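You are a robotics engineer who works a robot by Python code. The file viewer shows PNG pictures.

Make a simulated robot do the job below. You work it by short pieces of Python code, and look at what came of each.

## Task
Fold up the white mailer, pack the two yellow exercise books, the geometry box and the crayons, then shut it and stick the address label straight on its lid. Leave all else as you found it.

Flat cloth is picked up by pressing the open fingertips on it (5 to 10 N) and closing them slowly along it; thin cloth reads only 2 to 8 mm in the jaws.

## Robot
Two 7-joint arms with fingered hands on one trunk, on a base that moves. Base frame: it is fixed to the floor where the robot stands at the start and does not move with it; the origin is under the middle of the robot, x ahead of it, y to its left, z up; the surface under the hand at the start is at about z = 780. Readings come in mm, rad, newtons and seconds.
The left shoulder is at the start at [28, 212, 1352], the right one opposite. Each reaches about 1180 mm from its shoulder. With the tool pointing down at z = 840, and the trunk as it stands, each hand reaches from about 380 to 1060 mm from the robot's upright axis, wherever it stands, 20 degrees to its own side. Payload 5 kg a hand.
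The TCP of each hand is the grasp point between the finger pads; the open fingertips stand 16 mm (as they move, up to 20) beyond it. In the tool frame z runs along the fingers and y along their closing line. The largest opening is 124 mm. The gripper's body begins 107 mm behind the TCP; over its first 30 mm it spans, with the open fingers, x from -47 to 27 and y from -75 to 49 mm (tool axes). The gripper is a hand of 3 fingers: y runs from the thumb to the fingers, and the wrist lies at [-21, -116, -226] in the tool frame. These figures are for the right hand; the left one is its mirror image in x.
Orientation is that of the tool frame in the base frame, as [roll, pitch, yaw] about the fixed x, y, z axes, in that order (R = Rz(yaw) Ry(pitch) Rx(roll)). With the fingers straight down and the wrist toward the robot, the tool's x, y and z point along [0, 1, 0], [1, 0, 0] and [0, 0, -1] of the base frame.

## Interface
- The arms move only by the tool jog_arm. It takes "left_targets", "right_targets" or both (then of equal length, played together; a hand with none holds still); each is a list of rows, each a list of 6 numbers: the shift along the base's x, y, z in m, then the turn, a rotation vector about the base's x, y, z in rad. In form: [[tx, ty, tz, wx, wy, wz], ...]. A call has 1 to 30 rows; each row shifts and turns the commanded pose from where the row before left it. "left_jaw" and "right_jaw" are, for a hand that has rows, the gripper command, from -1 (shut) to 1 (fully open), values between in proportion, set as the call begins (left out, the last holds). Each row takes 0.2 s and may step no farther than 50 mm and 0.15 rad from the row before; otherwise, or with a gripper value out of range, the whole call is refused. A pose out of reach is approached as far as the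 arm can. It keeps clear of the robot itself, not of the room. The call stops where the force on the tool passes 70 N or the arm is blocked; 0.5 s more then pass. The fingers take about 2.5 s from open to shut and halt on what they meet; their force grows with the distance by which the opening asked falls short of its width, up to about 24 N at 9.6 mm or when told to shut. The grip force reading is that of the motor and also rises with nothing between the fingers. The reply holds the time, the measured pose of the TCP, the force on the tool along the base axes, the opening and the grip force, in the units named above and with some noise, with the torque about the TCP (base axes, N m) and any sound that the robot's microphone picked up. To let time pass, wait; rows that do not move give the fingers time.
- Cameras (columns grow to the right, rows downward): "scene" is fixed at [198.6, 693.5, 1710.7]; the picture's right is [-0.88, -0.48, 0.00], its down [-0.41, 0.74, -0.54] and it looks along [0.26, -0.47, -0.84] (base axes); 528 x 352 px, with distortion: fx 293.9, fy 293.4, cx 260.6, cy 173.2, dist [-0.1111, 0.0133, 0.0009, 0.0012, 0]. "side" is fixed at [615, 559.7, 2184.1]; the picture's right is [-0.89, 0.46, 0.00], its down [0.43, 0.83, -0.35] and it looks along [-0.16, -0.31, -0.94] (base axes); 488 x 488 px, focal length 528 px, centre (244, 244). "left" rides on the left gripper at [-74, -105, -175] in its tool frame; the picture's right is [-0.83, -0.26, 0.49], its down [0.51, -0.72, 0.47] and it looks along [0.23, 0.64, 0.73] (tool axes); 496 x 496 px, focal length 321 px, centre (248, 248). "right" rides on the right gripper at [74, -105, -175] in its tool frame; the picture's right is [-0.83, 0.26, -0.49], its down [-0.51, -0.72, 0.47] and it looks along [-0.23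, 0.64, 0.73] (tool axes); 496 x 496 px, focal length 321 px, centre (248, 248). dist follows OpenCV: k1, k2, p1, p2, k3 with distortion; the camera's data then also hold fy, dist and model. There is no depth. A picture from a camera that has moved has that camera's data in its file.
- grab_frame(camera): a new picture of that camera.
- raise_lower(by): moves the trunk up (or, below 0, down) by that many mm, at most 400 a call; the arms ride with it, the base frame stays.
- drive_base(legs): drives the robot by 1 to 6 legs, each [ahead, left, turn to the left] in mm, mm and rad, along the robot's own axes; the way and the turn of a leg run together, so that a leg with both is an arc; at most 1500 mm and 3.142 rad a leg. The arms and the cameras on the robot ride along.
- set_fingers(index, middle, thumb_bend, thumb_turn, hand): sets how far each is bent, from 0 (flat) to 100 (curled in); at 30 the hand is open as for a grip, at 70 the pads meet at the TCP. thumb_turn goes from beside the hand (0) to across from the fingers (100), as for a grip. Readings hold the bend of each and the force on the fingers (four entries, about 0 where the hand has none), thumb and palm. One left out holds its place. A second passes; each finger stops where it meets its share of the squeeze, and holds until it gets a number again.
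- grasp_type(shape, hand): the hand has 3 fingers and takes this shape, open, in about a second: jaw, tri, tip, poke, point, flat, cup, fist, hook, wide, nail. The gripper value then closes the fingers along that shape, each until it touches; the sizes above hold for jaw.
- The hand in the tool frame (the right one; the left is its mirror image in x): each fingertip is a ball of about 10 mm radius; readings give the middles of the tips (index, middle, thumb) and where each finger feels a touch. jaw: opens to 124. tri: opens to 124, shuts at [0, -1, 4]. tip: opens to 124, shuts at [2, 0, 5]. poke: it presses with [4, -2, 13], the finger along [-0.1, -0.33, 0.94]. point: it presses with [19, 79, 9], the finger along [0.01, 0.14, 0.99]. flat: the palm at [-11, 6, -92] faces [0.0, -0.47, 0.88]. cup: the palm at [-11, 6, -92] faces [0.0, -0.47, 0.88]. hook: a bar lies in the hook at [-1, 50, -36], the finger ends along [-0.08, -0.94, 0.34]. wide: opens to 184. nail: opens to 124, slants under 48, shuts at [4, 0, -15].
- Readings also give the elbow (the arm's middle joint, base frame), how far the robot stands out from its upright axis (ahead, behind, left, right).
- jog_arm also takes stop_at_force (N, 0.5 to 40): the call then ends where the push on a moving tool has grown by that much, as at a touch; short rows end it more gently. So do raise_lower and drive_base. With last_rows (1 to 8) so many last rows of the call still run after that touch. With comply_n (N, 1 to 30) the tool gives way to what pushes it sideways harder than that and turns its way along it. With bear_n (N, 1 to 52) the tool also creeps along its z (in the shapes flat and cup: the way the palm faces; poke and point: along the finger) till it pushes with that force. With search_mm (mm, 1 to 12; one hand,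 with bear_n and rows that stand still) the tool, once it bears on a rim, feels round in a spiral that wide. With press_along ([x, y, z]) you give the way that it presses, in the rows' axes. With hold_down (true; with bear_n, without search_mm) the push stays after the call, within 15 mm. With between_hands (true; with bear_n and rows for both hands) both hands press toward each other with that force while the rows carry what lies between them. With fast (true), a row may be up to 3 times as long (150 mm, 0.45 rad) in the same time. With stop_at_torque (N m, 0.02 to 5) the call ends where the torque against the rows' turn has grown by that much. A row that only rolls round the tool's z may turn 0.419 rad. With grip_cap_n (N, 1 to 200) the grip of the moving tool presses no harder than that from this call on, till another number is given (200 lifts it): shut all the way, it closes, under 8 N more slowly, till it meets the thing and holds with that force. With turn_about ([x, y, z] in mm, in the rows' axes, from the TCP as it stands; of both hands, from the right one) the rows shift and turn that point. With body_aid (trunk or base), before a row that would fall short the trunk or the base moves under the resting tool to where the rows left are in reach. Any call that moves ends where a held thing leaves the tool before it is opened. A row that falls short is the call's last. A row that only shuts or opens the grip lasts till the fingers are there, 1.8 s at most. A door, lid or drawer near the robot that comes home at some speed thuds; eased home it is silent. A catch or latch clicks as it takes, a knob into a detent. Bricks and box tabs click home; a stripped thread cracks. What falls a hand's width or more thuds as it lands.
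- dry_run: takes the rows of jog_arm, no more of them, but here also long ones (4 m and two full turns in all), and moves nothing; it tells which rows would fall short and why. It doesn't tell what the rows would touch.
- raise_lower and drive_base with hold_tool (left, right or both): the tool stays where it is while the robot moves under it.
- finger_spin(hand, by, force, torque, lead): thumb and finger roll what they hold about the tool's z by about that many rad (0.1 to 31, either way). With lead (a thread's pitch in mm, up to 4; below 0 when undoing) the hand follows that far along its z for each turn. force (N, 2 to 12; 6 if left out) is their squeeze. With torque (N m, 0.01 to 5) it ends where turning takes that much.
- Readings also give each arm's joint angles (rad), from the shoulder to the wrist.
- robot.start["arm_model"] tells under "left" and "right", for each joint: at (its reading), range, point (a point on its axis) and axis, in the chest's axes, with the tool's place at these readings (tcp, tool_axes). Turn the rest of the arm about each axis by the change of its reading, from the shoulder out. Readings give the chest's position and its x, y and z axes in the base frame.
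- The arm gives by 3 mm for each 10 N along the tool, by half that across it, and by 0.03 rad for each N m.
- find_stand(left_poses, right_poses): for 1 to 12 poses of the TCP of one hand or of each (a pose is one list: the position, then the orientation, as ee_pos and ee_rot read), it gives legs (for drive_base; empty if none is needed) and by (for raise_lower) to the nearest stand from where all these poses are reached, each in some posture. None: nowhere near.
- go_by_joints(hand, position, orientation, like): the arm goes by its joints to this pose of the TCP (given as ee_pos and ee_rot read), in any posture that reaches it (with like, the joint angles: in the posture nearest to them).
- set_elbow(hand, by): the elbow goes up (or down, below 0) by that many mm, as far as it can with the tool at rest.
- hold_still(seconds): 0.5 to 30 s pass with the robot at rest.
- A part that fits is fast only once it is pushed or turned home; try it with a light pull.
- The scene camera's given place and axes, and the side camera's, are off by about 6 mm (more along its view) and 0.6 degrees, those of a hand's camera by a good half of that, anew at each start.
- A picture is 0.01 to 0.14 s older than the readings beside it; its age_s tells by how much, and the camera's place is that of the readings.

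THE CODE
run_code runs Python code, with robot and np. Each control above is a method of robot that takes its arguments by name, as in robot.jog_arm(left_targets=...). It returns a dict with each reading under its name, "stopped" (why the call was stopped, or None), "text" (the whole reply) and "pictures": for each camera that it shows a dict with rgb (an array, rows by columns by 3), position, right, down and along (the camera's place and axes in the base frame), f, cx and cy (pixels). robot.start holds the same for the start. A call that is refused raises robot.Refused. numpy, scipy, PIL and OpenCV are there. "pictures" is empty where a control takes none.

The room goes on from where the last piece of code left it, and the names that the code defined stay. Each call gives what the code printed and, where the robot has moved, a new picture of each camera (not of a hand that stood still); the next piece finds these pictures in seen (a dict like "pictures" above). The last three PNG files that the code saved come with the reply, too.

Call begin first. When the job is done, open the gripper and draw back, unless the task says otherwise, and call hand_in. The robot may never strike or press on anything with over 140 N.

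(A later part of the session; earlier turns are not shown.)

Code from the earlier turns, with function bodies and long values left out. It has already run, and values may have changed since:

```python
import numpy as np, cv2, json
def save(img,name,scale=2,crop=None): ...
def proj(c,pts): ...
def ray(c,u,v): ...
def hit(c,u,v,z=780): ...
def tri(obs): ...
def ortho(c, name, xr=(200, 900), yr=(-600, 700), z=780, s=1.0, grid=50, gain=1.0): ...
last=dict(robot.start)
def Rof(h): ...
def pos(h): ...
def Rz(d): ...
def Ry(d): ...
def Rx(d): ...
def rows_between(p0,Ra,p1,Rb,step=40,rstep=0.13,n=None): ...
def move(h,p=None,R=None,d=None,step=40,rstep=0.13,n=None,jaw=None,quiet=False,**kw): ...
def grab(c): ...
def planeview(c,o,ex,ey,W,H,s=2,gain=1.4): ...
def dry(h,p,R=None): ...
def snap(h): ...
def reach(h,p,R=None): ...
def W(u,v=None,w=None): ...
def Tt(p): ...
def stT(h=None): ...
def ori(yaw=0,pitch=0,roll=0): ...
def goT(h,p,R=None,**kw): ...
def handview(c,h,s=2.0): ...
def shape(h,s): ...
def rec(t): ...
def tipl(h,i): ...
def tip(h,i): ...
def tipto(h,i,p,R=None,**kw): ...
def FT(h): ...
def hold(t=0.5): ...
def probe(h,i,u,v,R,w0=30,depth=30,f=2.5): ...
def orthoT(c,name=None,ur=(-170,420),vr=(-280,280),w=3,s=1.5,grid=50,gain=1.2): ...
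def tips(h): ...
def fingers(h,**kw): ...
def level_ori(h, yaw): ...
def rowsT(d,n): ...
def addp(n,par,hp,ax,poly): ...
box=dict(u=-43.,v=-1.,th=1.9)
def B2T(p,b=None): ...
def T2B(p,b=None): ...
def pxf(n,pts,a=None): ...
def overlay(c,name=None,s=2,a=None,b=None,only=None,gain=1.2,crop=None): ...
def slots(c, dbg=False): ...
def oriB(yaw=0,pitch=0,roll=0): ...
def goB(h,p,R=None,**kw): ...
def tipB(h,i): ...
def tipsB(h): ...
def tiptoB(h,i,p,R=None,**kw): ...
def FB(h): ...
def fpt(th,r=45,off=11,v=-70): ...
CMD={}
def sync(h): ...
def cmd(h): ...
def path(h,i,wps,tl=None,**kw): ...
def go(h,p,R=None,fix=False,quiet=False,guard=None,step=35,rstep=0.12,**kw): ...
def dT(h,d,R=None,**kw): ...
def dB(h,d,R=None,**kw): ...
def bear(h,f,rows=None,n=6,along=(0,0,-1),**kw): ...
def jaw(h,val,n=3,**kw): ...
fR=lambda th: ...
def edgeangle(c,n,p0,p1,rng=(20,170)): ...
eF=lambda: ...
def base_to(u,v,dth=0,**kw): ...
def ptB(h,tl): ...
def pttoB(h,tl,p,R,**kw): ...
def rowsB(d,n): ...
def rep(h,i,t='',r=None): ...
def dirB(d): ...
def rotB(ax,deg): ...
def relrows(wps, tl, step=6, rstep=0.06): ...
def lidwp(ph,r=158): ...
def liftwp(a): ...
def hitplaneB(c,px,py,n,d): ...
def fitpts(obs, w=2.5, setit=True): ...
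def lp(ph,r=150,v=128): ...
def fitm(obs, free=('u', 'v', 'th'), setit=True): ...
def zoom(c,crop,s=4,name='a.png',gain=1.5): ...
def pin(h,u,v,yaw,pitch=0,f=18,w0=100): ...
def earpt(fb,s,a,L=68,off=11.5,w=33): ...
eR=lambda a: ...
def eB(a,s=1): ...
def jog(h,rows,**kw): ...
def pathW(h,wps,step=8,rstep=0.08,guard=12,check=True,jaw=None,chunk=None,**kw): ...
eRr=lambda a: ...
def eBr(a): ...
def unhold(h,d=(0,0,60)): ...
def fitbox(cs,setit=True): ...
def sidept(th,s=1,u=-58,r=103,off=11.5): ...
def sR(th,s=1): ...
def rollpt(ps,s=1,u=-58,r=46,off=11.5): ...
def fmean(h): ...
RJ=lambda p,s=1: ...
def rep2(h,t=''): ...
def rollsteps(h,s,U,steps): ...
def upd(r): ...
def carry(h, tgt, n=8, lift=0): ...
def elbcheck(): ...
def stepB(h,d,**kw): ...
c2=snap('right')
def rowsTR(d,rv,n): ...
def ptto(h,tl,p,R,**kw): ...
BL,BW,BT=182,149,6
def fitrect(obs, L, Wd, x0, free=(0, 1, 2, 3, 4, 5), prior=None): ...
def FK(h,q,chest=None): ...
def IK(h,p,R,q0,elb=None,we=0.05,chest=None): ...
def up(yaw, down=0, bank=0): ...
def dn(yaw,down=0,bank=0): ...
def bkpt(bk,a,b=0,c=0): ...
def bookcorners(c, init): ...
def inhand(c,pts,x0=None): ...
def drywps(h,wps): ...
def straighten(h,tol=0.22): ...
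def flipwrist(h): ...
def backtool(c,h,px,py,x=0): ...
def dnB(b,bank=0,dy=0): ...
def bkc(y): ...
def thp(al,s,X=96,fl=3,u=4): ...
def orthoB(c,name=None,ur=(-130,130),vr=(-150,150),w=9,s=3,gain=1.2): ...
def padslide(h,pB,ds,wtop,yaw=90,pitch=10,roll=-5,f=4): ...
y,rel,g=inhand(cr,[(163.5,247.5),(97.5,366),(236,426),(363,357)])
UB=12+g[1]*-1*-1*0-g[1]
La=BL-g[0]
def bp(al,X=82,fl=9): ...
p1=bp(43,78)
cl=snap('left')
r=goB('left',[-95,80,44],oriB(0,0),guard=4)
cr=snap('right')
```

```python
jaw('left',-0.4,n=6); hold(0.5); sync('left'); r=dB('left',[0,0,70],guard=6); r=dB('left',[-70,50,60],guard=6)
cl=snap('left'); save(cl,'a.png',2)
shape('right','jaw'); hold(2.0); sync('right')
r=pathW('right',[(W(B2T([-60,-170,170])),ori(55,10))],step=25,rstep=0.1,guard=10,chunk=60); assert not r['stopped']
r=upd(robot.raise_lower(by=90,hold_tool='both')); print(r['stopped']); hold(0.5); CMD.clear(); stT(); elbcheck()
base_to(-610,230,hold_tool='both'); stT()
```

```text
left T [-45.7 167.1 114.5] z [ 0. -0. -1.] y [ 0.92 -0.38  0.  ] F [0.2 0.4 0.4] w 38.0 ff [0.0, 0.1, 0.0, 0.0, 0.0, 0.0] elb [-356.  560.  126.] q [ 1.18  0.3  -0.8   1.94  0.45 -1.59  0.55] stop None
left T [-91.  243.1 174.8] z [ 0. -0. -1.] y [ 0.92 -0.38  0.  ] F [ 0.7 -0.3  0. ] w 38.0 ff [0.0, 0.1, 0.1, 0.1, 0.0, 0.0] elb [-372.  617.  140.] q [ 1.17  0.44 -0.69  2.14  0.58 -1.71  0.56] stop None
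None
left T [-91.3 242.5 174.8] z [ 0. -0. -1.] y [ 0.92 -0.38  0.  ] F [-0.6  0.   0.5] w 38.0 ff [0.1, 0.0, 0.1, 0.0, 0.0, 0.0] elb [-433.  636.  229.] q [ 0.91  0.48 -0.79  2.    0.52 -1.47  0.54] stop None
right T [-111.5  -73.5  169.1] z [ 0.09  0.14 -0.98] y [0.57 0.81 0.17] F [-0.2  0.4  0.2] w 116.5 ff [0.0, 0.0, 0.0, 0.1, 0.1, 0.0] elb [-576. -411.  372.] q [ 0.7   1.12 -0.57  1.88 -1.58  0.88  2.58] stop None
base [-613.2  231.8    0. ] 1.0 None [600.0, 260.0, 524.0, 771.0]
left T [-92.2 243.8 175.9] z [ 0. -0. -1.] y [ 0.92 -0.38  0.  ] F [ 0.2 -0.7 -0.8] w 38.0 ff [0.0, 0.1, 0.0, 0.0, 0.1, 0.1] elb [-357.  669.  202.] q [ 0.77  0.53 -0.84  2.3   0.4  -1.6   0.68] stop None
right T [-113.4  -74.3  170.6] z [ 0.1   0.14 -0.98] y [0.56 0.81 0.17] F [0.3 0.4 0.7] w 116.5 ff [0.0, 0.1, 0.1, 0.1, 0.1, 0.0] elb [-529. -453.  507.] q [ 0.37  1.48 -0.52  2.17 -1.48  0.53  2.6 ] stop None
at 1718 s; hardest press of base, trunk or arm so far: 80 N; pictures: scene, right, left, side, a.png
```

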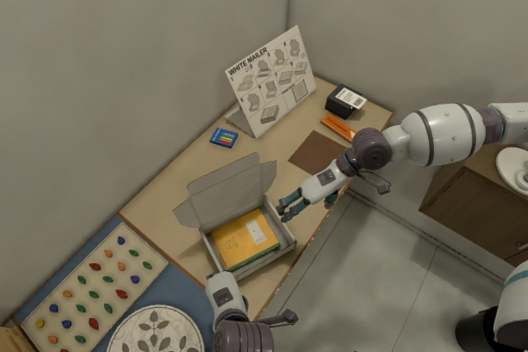

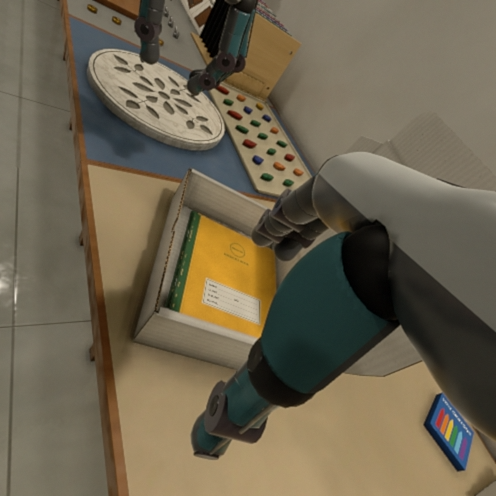

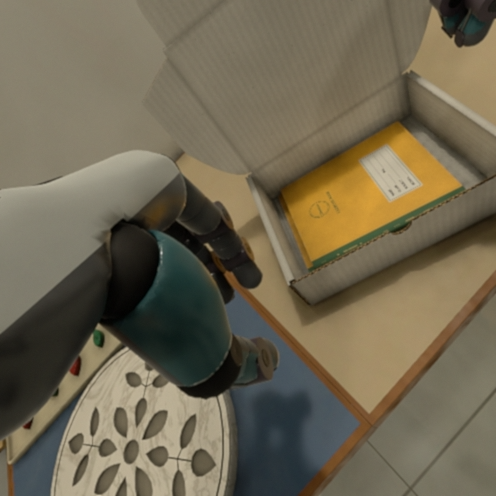

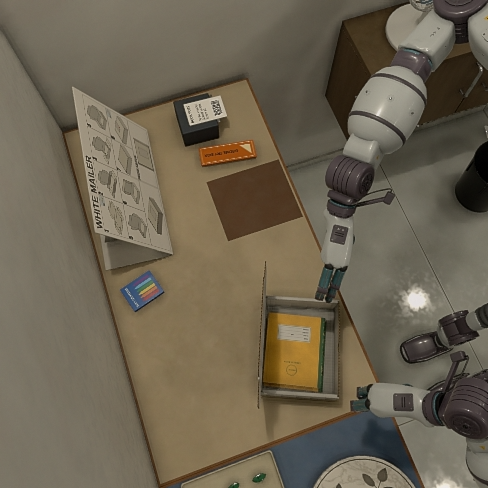

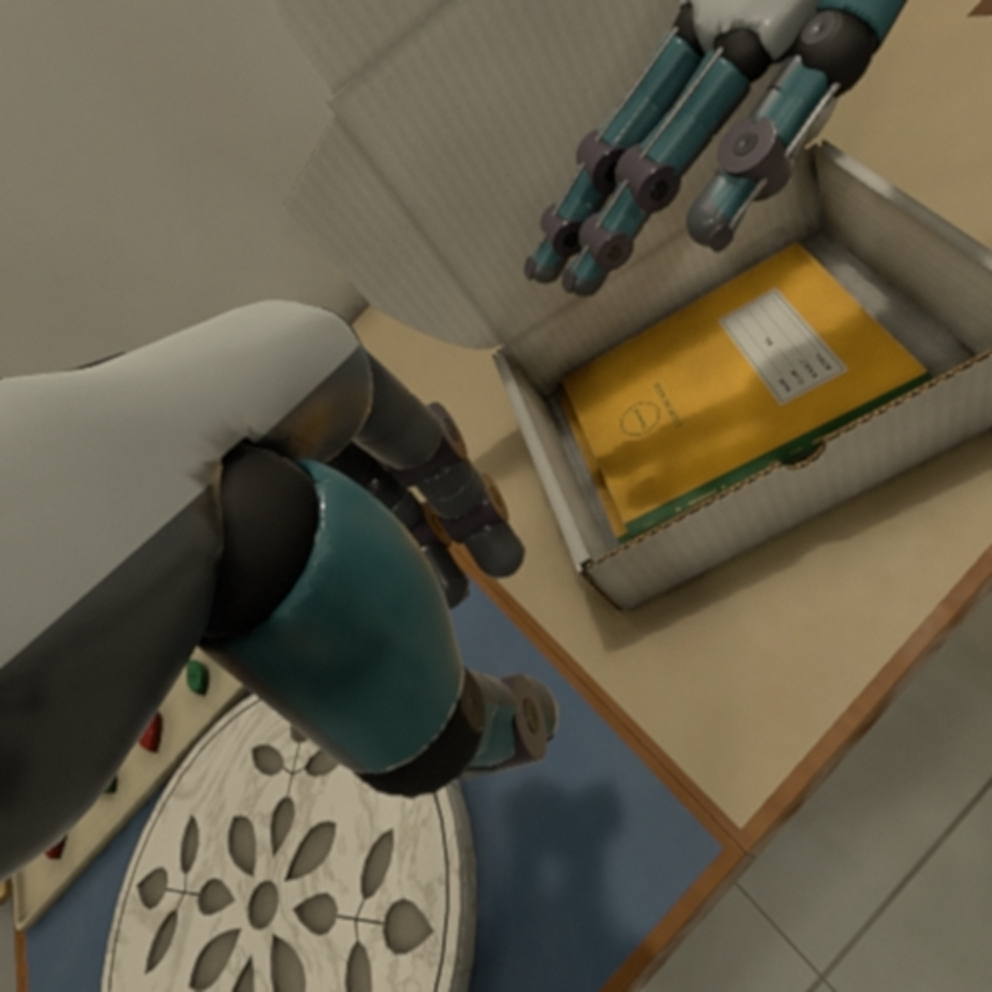

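```python
r=goT('right',[-40,-300,220],ori(40,25),guard=10,chunk=50); assert not r['stopped']
straighten('right')
q=last['right_joint angles']
if abs(q[6])>1.6: flipwrist('right')
elbcheck()
```

```text
right T [ -39.5 -301.9  221.7] z [ 0.33  0.27 -0.91] y [0.69 0.58 0.42] F [ 0.2 -0.3  1.1] w 116.5 ff [0.1, 0.0, 0.0, 0.0, 0.0, 0.0] elb [-558. -459.  601.] q [ 0.66  1.7  -0.93  1.77 -0.03  0.5   1.33] stop None
target [ -6.  66. -29.]
right T [ -38.9 -300.6  220.8] z [ 0.4  -0.04 -0.91] y [0.85 0.4  0.36] F [ 0.9 -0.1  0.5] w 116.5 ff [0.1, 0.1, 0.0, 0.0, 0.0, 0.0] elb [-588. -454.  612.] q [ 0.93  1.75 -1.19  2.03  0.13 -0.1   1.17] stop None
at 1735 s; hardest press of base, trunk or arm so far: 80 N; pictures: scene, right, side
```

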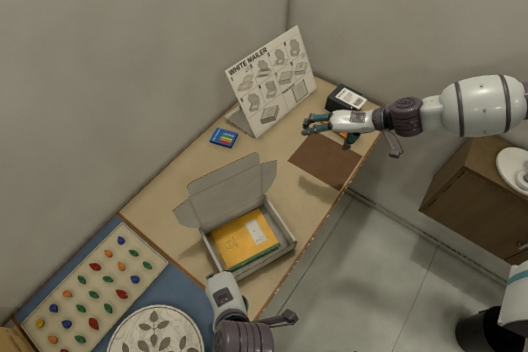

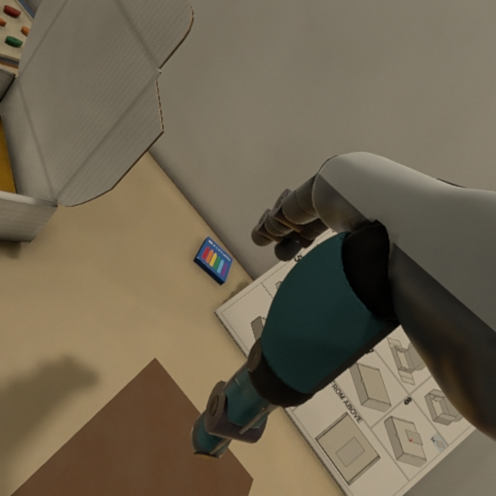

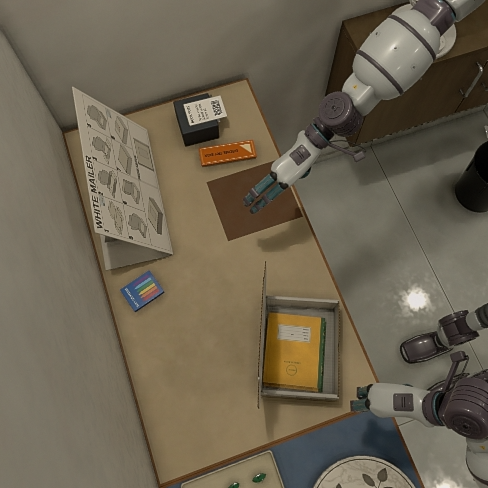

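```python
r=goT('right',[-30,-520,190],ori(-60,5),guard=10,chunk=50); assert not r['stopped']
g1=snap('right'); save(g1,'a.png',2)
r=goT('right',[-40,-690,200],ori(-45,5),guard=10,chunk=50); assert not r['stopped']
g2=snap('right'); save(g2,'b.png',2)
```

```text
right T [ -30.6 -519.1  191.1] z [ 0.04 -0.07 -1.  ] y [ 0.5  -0.86  0.08] F [-0.1 -0.6  0. ] w 116.5 ff [0.1, 0.0, 0.1, 0.0, 0.1, 0.0] elb [-535. -456.  551.] q [ 1.03  1.57 -1.1   1.73  0.73 -1.1   1.55] stop None
right T [ -41.5 -692.4  201.7] z [ 0.06 -0.06 -1.  ] y [ 0.7  -0.7   0.08] F [-0.2 -0.  -1.3] w 116.5 ff [0.0, 0.0, 0.1, 0.0, 0.0, 0.0] elb [-543. -456.  562.] q [ 0.98  1.6  -1.08  1.31  1.13 -0.64  0.85] stop None
at 1760 s; hardest press of base, trunk or arm so far: 80 N; pictures: scene, right, side, a.png, b.png
```

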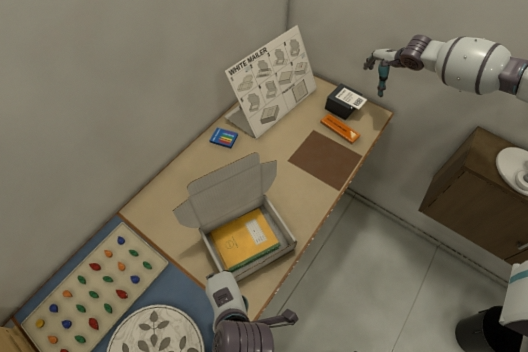

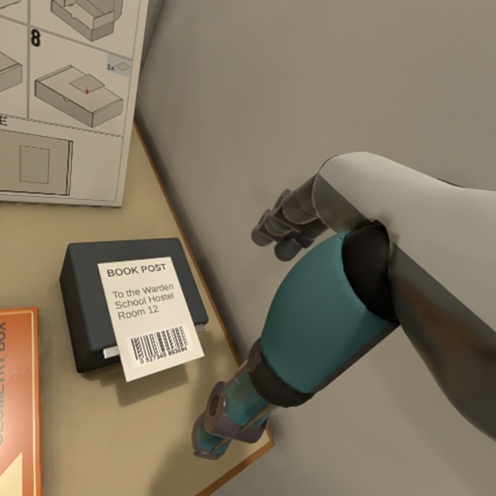

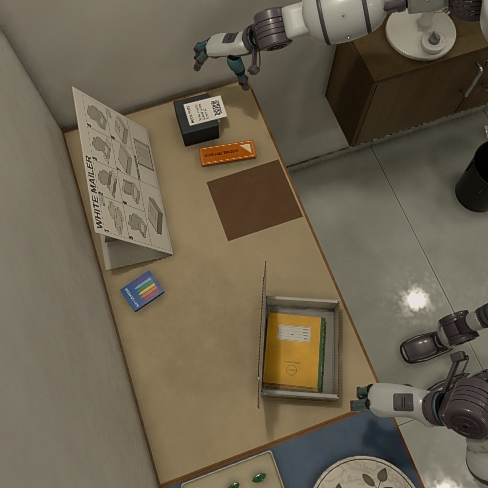

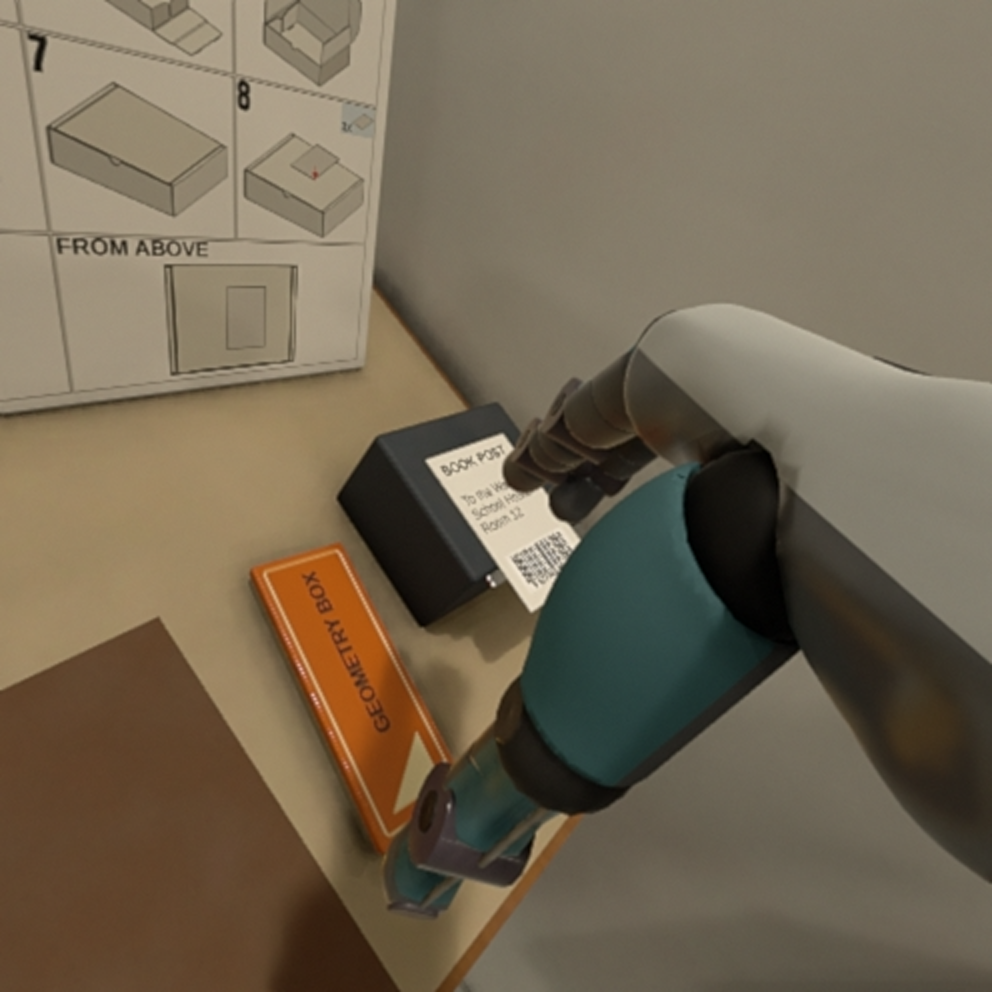

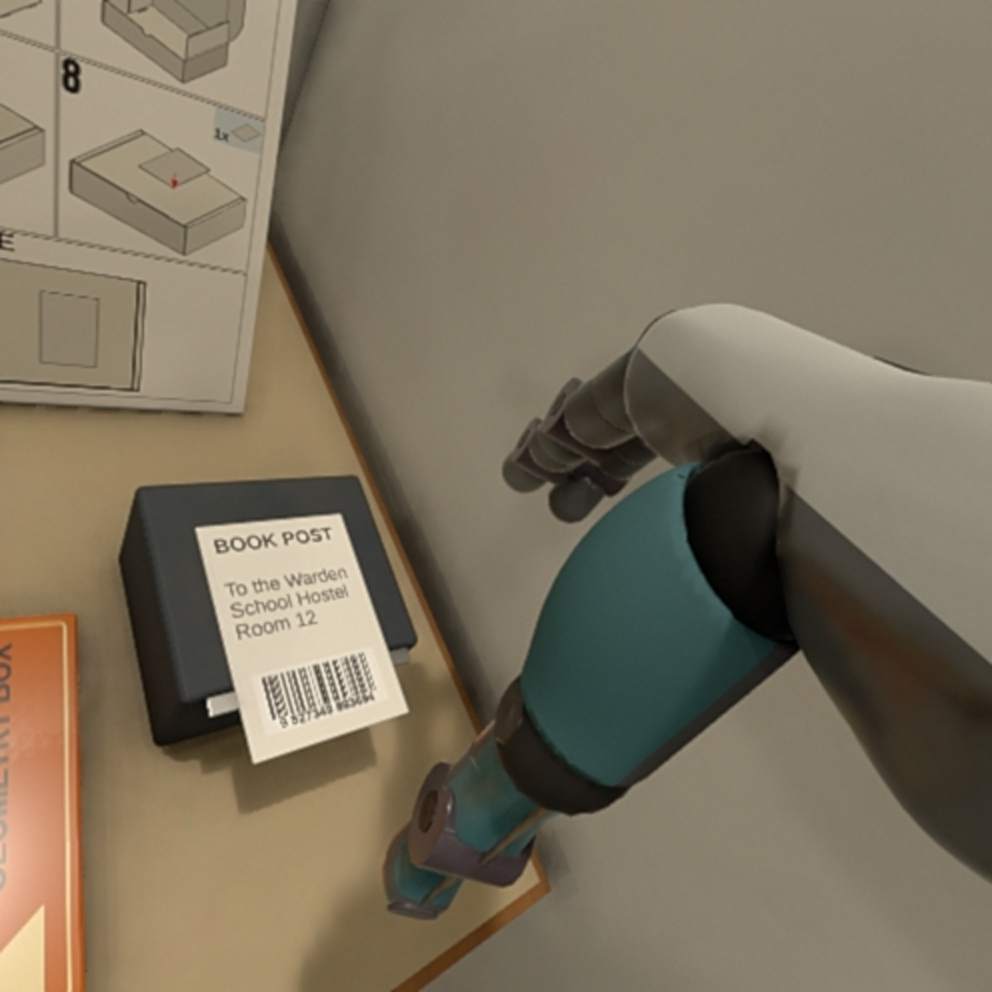

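```python
def tr(a,b):
    p,e=tri([(g1,a[0]/2-.25,a[1]/2-.25),(g2,b[0]/2-.25,b[1]/2-.25)]); return Tt(p).round(1),np.round(e,1)
for n,a,b in [('lab FL',(425,459),(195,528)),('lab FR',(503,433),(341,513)),('lab NL',(531,611),(253,764)),('disp FL',(380,436),(137,488)),('disp FR',(499,403),(357,477)),('disp NL',(470,585),(181,701)),('disp bNL',(423,626),(160,746)),('disp bFL',(338,497),(120,560)),('geo FR',(338,544),(76,615)),('bar',(487,577),(207,700))]:
    print(n,*tr(a,b))
orthoT(g1,'a.png',ur=(-140,160),vr=(-720,-440),w=18,s=3)
zoom(g1,(10,100,200,200),5,'b.png',1.3)
orthoT(c2,'c.png',ur=(-140,160),vr=(-720,-440),w=18,s=3)
```

```text
lab FL [  79.4 -650.    73.5] [0. 0.]
lab FR [  74.8 -726.7   73.5] [0.4 0.4]
lab NL [ -34.9 -643.3   73.1] [0.3 0.3]
disp FL [ 103.7 -629.8   75.8] [0.2 0.2]
disp FR [  98.1 -747.1   71.8] [0.3 0.3]
disp NL [   0.3 -625.    65.5] [1.3 1.3]
disp bNL [  -0.2 -626.     0.5] [0.2 0.2]
disp bFL [ 104.5 -630.1    2.7] [0.8 0.8]
geo FR [  72.9 -603.1   11.5] [0.2 0.2]
bar [  -3.  -633.8   71.2] [0.2 0.2]
at 1760 s; hardest press of base, trunk or arm so far: 80 N; pictures: a.png, b.png, c.png
```

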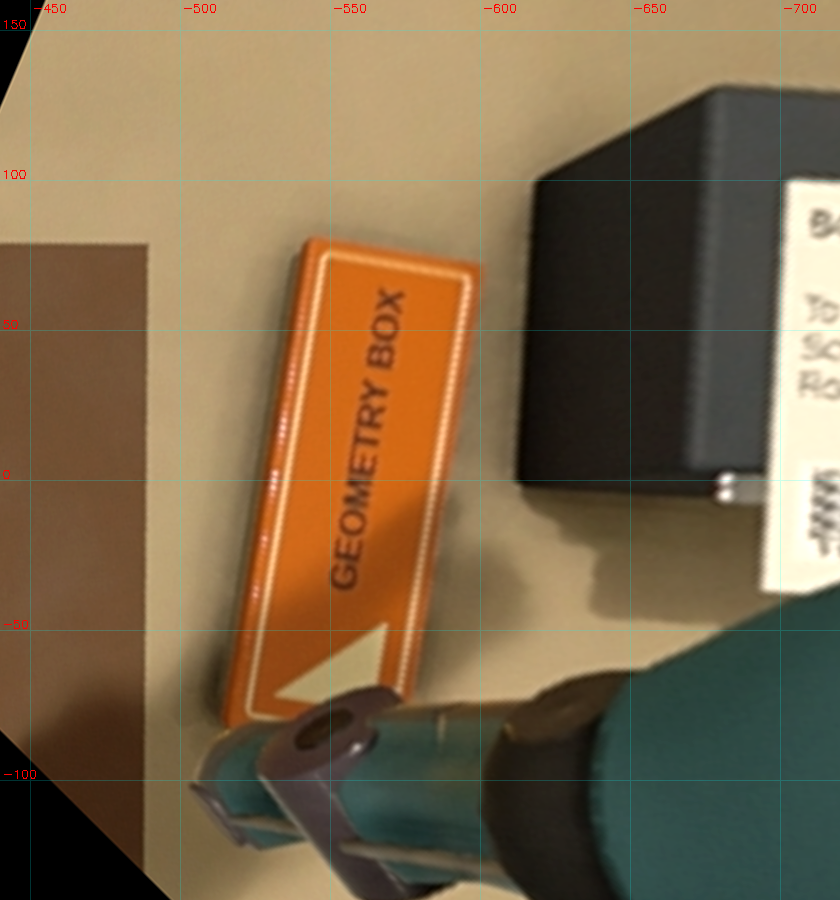

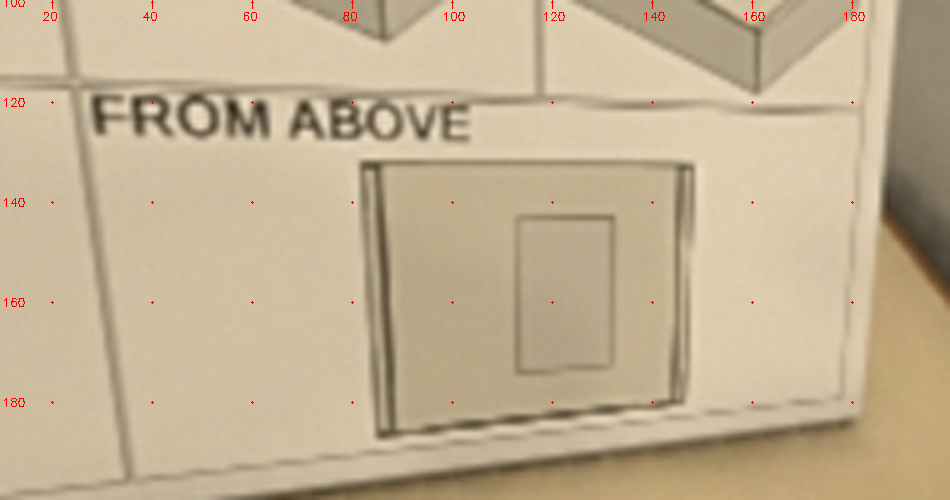

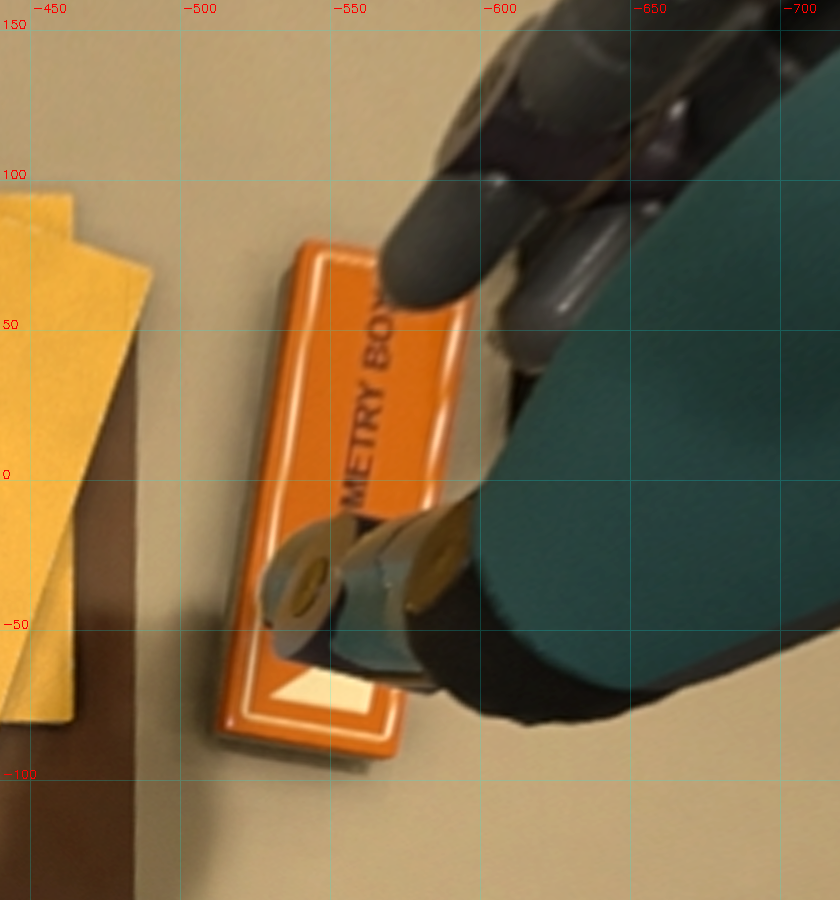

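```python
gc=np.array([-5,-559.]); gy=-9.3; ax=np.array([np.cos(np.radians(gy)),np.sin(np.radians(gy))]); lf=np.array([-ax[1],ax[0]])
gp=gc-19*ax+1.5*lf; Rg=ori(gy-90,0)
r=goT('right',[gp[0],gp[1],150],Rg,guard=8,chunk=50); assert not r['stopped']
jaw('right',72/62-1,n=6); hold(0.5); sync('right')
r=goT('right',[gp[0],gp[1],100],Rg,guard=4,fix=True); assert not r['stopped']
g3=snap('right'); orthoT(g3,'a.png',ur=(-140,160),vr=(-720,-440),w=15,s=3); print(tips('right').round(1))
```

```text
right T [ -24.9 -554.   151.4] z [ 0.01 -0.   -1.  ] y [-0.16 -0.99  0.  ] F [-0.1 -0.  -0.2] w 116.5 ff [0.1, 0.0, 0.0, 0.0, 0.0, 0.1] elb [-458. -438.  488.] q [ 1.12  1.36 -1.09  1.46  0.83 -1.52  1.91] stop None
right T [ -22.8 -555.    99.9] z [-0.  0. -1.] y [-0.16 -0.99 -0.  ] F [-0.4  0.8 -0.4] w 71.8 ff [0.1, 0.0, 0.0, 0.1, 0.0, 0.0] elb [-442. -433.  465.] q [ 1.07  1.31 -1.1   1.39  0.81 -1.46  1.94] stop None
[[ -22.2 -600.7   94.6]
 [ -45.3 -597.5   94.8]
 [ -14.8 -508.6   96.5]]
at 1778 s; hardest press of base, trunk or arm so far: 80 N; pictures: scene, right, side, a.png
```

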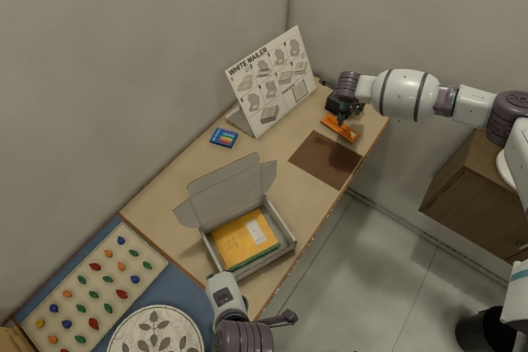

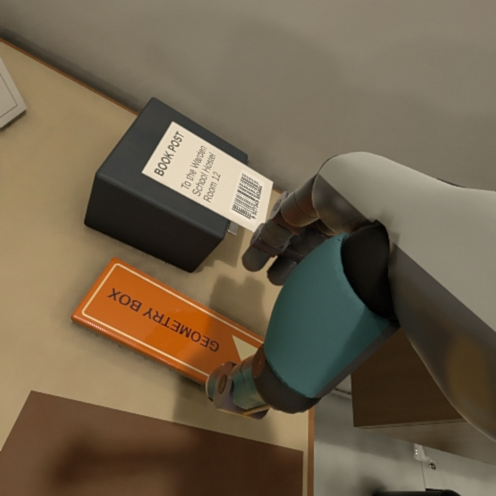

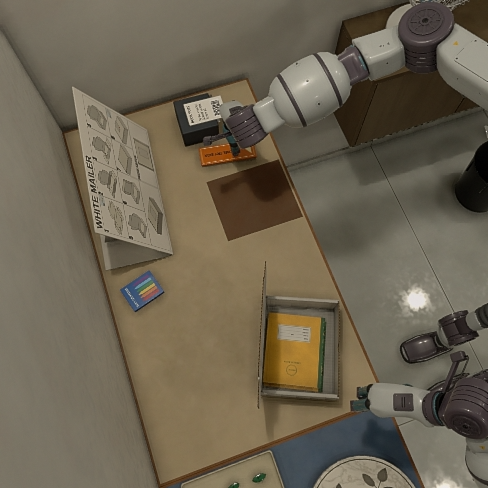

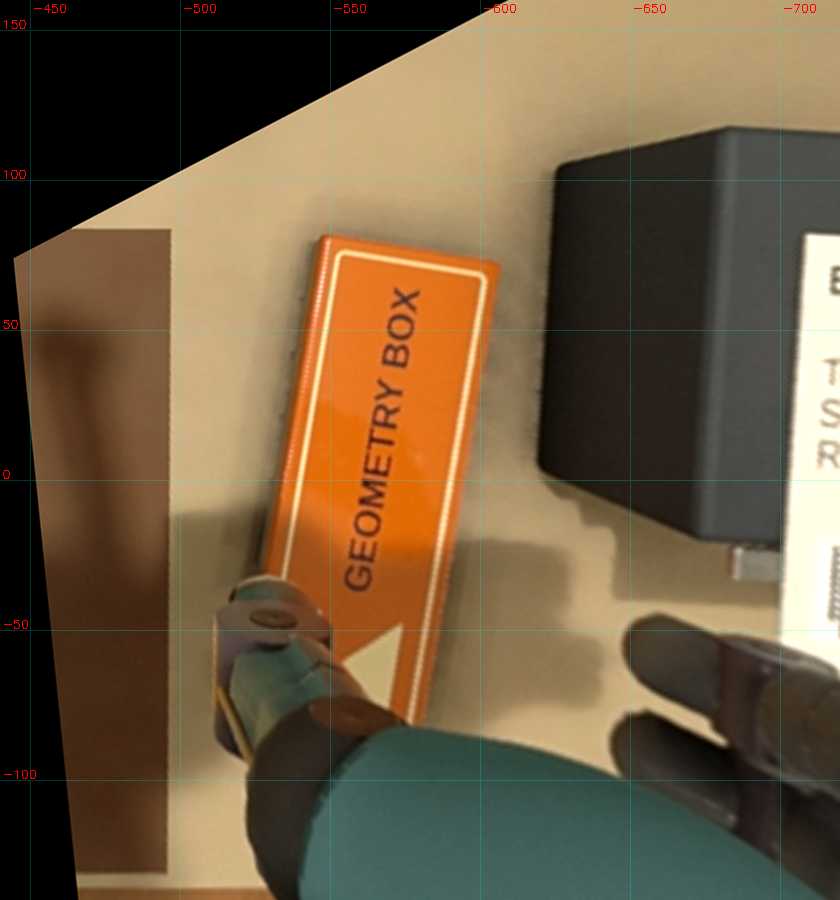

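```python
gp=gp+np.array([3,-3.5]); jaw('right',75/62-1,n=4)
r=goT('right',[gp[0],gp[1],45],Rg,guard=3,step=8); assert not r['stopped']
r=goT('right',[gp[0],gp[1],17.5],Rg,guard=3,step=4); print(r['stopped'],last['right_finger forces'],last['right_touch']); assert not r['stopped']
jaw('right',-1,n=8); hold(0.5); stT('right'); print(tips('right').round(1),last['right_touch'])
```

```text
right T [ -19.6 -557.2   44.3] z [-0.  0. -1.] y [-0.16 -0.99 -0.  ] F [ 0.6 -0.1 -0.2] w 73.1 ff [0.0, 0.0, 0.1, 0.0, 0.0, 0.1] elb [-433. -422.  440.] q [ 1.02  1.25 -1.11  1.3   0.78 -1.39  1.96] stop None
right T [ -19.2 -558.4   16. ] z [-0.  0. -1.] y [-0.16 -0.99 -0.  ] F [-0.9  0.8 -1.1] w 73.1 ff [0.0, 0.0, 0.1, 0.0, 0.1, 0.1] elb [-425. -416.  424.] q [ 1.    1.22 -1.11  1.26  0.77 -1.35  1.96] stop None
None [0.0, 0.0, 0.1, 0.0, 0.1, 0.1] [None, [-14.8, 130.1, -15.6], [13.3, -37.2, -104.1]]
right T [ -19.2 -558.5   16. ] z [-0.  0. -1.] y [-0.16 -0.99 -0.  ] F [-0.1  0.8  0.8] w 0.2 ff [0.0, 0.0, 0.0, 0.0, 0.0, 0.0] elb [-425. -416.  424.] q [ 1.    1.22 -1.11  1.26  0.77 -1.35  1.96] stop None
[[ -13.2 -564.9   10.9]
 [ -34.  -558.4   12.9]
 [ -20.5 -553.4   13.7]] [None, [-14.8, 130.1, -15.6], [13.3, -37.2, -104.1]]
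at 1790 s; hardest press of base, trunk or arm so far: 80 N; pictures: scene, right, side
```

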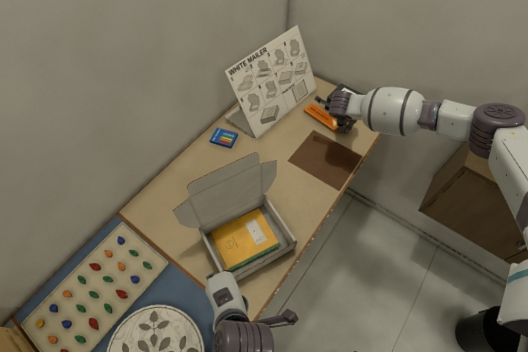

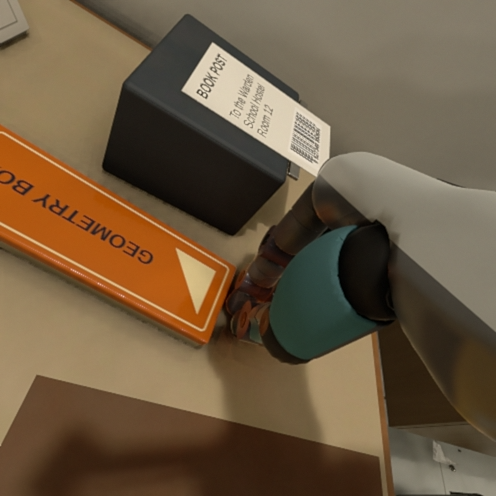

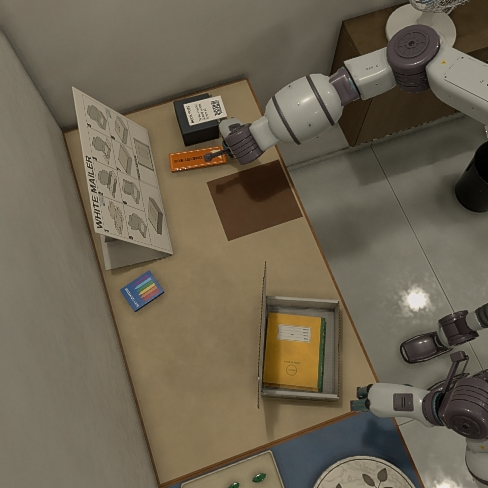

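```python
print(r['text'][:1500]) 
cr=snap('right'); zoom(cr,(0,100,320,400),3,'a.png',1.3)
sync('right'); r=dT('right',[-10,0,0],guard=4); r=dT('right',[0,0,100],guard=4)
g4=snap('right'); orthoT(g4,'b.png',ur=(-80,220),vr=(-720,-440),w=15,s=3)
```

```text
time: 1784.2
left_ee_pos: [317.5, 625.5, 955.9]
left_ee_rot: [3.14, 0.0, 1.051]
left_contact_force: [0.6, 0.1, 0.0]
left_ft_torque: [-0.02, 0.01, 0.01]
left_grip_width: 38.0
left_grasp_force: 0.1
left_shape: jaw
left_bend: [58.0, 59.0, 58.0, 100.0]
left_finger forces: [0.1, 0.0, 0.0, 0.1, 0.0, 0.0]
left_fingertips: [[-9.3, 28.3, 5.0], [16.2, 27.8, 4.4], [0.1, -30.1, 3.6]]
left_joint angles: [0.775, 0.532, -0.838, 2.302, 0.407, -1.609, 0.684]
left_elbow: [107.6, 1079.0, 980.8]
right_ee_pos: [288.0, -179.4, 795.9]
right_ee_rot: [-3.138, 0.003, -0.291]
right_contact_force: [0.3, -0.1, 0.1]
right_ft_torque: [-0.01, 0.0, -0.01]
right_grip_width: 73.1
right_grasp_force: 0.1
right_shape: jaw
right_bend: [46.0, 46.0, 47.0, 99.0]
right_finger forces: [0.0, 0.1, 0.1, 0.0, 0.0, 0.0]
right_fingertips: [[8.0, 47.4, 5.2], [-15.1, 46.5, 5.2], [0.5, -47.7, 2.4]]
right_joint angles: [0.995, 1.215, -1.114, 1.257, 0.766, -1.353, 1.965]
right_elbow: [-94.9, 14.4, 1205.9]
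right joints allow a turn about the tool's z of: [1.222, -1.222]
trunk travel left (down, up): [-527.0, 36.0]
robot x, y, heading: [-200.8, 679.8, -0.11]
stands out: [692.0, 260.0, 523.0, 884.0]
chest position: [-184.0, 677.9, 1346.2]
chest axes: [[0.9583, -0.1076, -0.2647], [0.1115, 0.9938, 0.0], [0.263, -0.0295, 0.9643]]
hardest press of base, trunk or arm so far: 80 N
stops so far: 4
right T [ -30.  -558.2   17.4] z [-0.  0. -1.] y [-0.16 -0.99 -0.  ] F [-0.6 -0.1  0.1] w 0.2 ff [0.0, 0.1, 0.0, 0.0, 0.0, 0.0] elb [-430. -417.  434.] q [ 0.99  1.23 -1.14  1.28  0.78 -1.34  1.99] stop None
right T [ -29.5 -557.5  118.3] z [-0.  0. -1.] y [-0.16 -0.99 -0.  ] F [ 0.6  1.  -0.4] w 0.2 ff [0.0, 0.0, 0.1, 0.0, 0.0, 0.0] elb [-454. -432.  476.] q [ 1.04  1.33 -1.07  1.42  0.82 -1.48  1.93] stop None
at 1800 s; hardest press of base, trunk or arm so far: 80 N; pictures: scene, right, side, a.png, b.png
```

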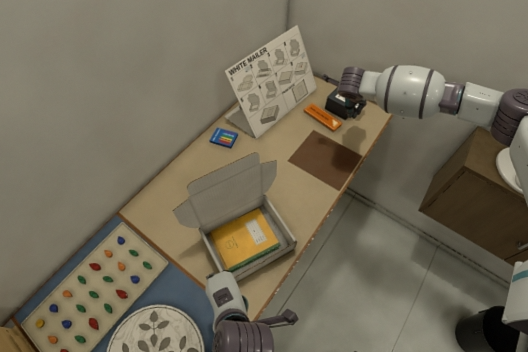

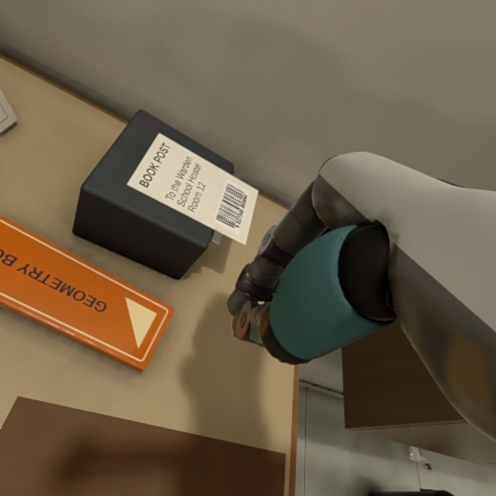

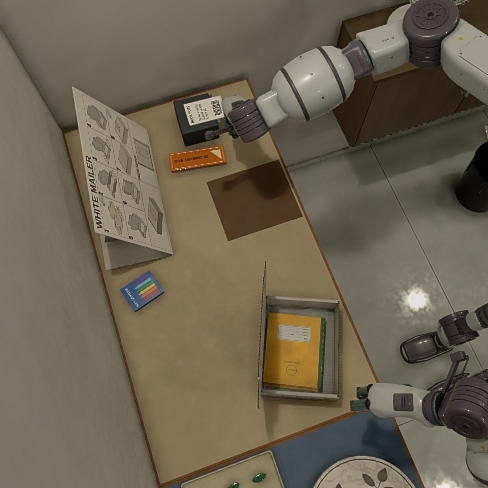

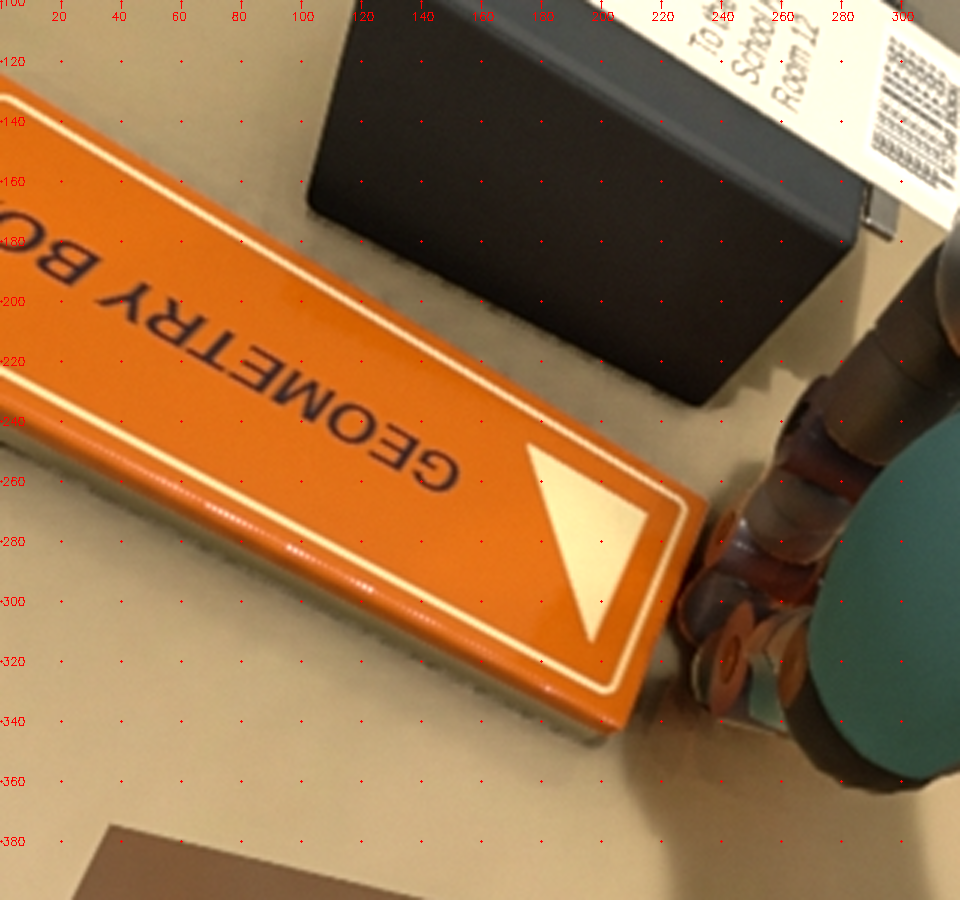

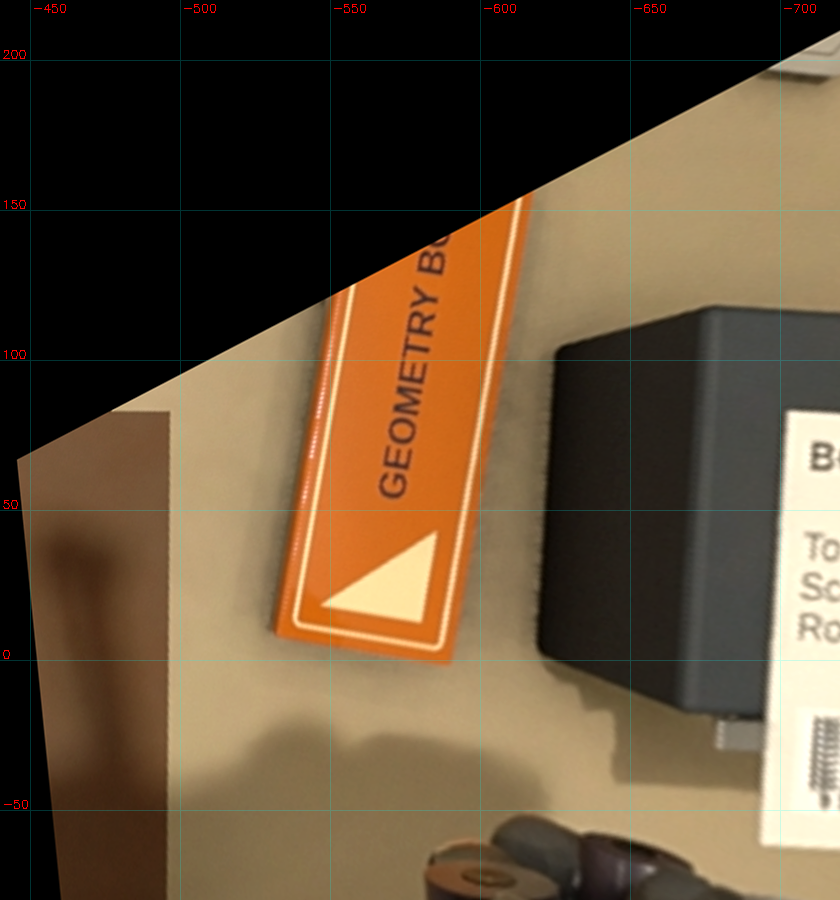

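```python
r=goT('right',[-70,-520,110],ori(-25,13,-3),guard=8,chunk=50); assert not r['stopped']
shape('right','flat'); hold(2.0); sync('right')
Rf=ori(-20,14,-4); tl=fmean('right')
r=ptto('right',tl,[42,-566,70],Rf,guard=6); assert not r['stopped']
r=ptto('right',tl,[42,-566,32],Rf,guard=3); print(r['stopped'])
r=bear('right',4,n=8); print(tips('right').round(1), last['right_touch'],last['right_finger forces'])
r=bear('right',4,rows=rowsTR([-40,12,0],[0,0,0],12)+[[0]*6]*2); stT('right'); print(tips('right').round(1), last['right_touch'])
```

```text
right T [ -69.7 -518.5  113. ] z [ 0.19 -0.15 -0.97] y [ 0.88 -0.41  0.23] F [-0.2  0.1 -0.3] w 0.2 ff [0.0, 0.0, 0.0, 0.0, 0.1, 0.1] elb [-568. -459.  585.] q [ 0.81  1.68 -1.23  1.74  0.19 -0.46  1.68] stop None
right T [ -66.9 -528.9   13.3] z [ 0.2  -0.15 -0.97] y [ 0.91 -0.34  0.24] F [-0.7  0.2 -0.1] w 118.9 ff [0.0, 0.0, 0.0, 0.0, 0.0, 0.0] elb [-536. -455.  522.] q [ 0.76  1.53 -1.3   1.56 -0.2  -0.37  1.97] stop None
right T [ -66.7 -529.6  -25.5] z [ 0.2  -0.15 -0.97] y [ 0.91 -0.34  0.24] F [ 0.5  0.1 -0.6] w 118.9 ff [0.0, 0.0, 0.0, 0.0, 0.0, 0.0] elb [-522. -454.  497.] q [ 0.72  1.47 -1.29  1.49 -0.31 -0.37  2.07] stop None
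None
[[  41.2 -549.4   26.7]
 [  43.2 -583.2   26.3]
 [   3.4 -495.5   39.4]] [[16.7, 115.9, -21.1], [-16.0, 128.6, -14.4], None] [3.0, 1.3, 0.0, 0.1, 0.1, 0.0]
right T [-107.7 -516.9  -31.6] z [ 0.21 -0.16 -0.96] y [ 0.91 -0.34  0.25] F [-0.2 -0.1  2.5] w 119.0 ff [0.0, 2.4, 0.0, 0.0, 0.1, 0.1] elb [-535. -454.  511.] q [ 0.62  1.51 -1.28  1.57 -0.48 -0.44  2.26] stop None
[[  -0.1 -536.2   29.5]
 [   0.4 -571.3   25.4]
 [ -39.2 -483.5   38.3]] [None, [-15.2, 129.2, -16.2], None]
at 1826 s; hardest press of base, trunk or arm so far: 80 N; pictures: scene, right, side
```

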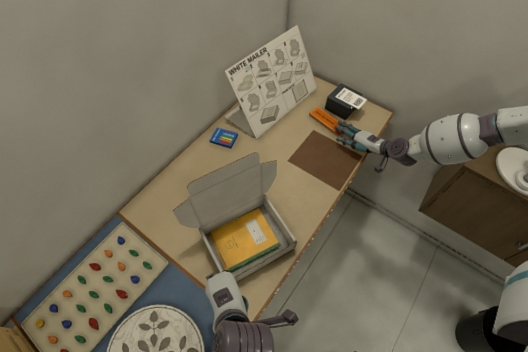

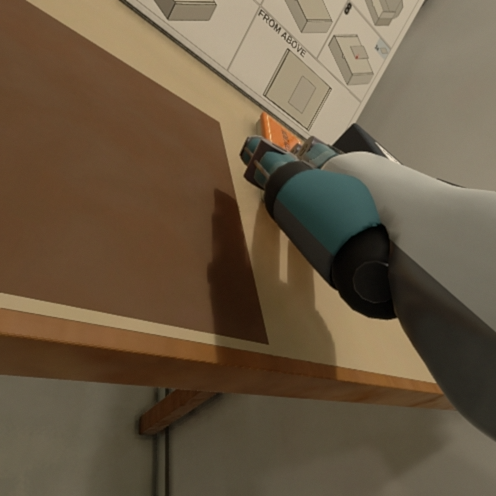

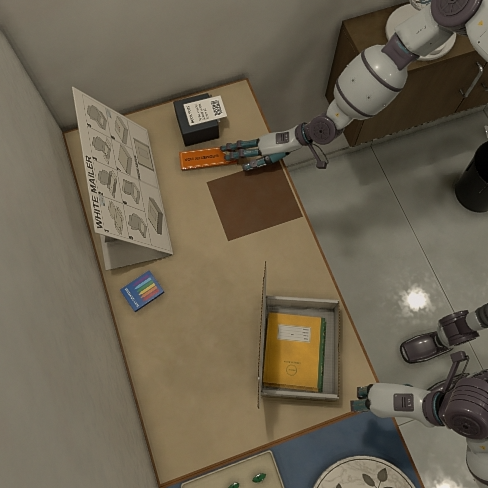

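```python
r=bear('right',6,rows=rowsTR([-55,60,0],[0,0,-10],20)+[[0]*6]*2); stT('right'); print(tips('right').round(1), last['right_touch']); elbcheck()
sync('right'); r=dT('right',[0,0,50],guard=None)
r=goT('right',[-70,-530,120],ori(-40,5),guard=8,chunk=50)
g4=snap('right'); orthoT(g4,'b.png',ur=(-140,160),vr=(-680,-400),w=18,s=3)
```

```text
right T [-161.1 -459.2  -33. ] z [ 0.2  -0.2  -0.96] y [ 0.83 -0.48  0.27] F [ 0.6 -1.1  7.8] w 119.0 ff [2.0, 5.2, 0.0, 0.0, 0.0, 0.1] elb [-544. -459.  524.] q [ 0.57  1.55 -1.31  1.8  -0.33 -0.77  2.24] stop None
[[ -60.8 -496.2   26.8]
 [ -64.1 -530.5   25.8]
 [ -88.8 -437.4   37.6]] [[17.2, 115.0, -21.8], [-13.4, 129.0, -16.1], None]
right T [-161.1 -457.6   15.1] z [ 0.17 -0.18 -0.97] y [ 0.84 -0.49  0.24] F [ 0.7  0.1 -0.9] w 119.0 ff [0.0, 0.0, 0.0, 0.0, 0.0, 0.0] elb [-559. -460.  565.] q [ 0.58  1.64 -1.28  1.89 -0.22 -0.74  2.16] stop None
right T [ -69.  -527.4  120.2] z [ 0.05 -0.04 -1.  ] y [ 0.76 -0.64  0.06] F [-0.2  0.3 -0.6] w 119.0 ff [0.1, 0.1, 0.1, 0.0, 0.0, 0.0] elb [-551. -458.  581.] q [ 0.65  1.65 -0.97  1.7   0.7  -0.64  1.42] stop None
at 1840 s; hardest press of base, trunk or arm so far: 80 N; pictures: scene, right, side, b.png
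```

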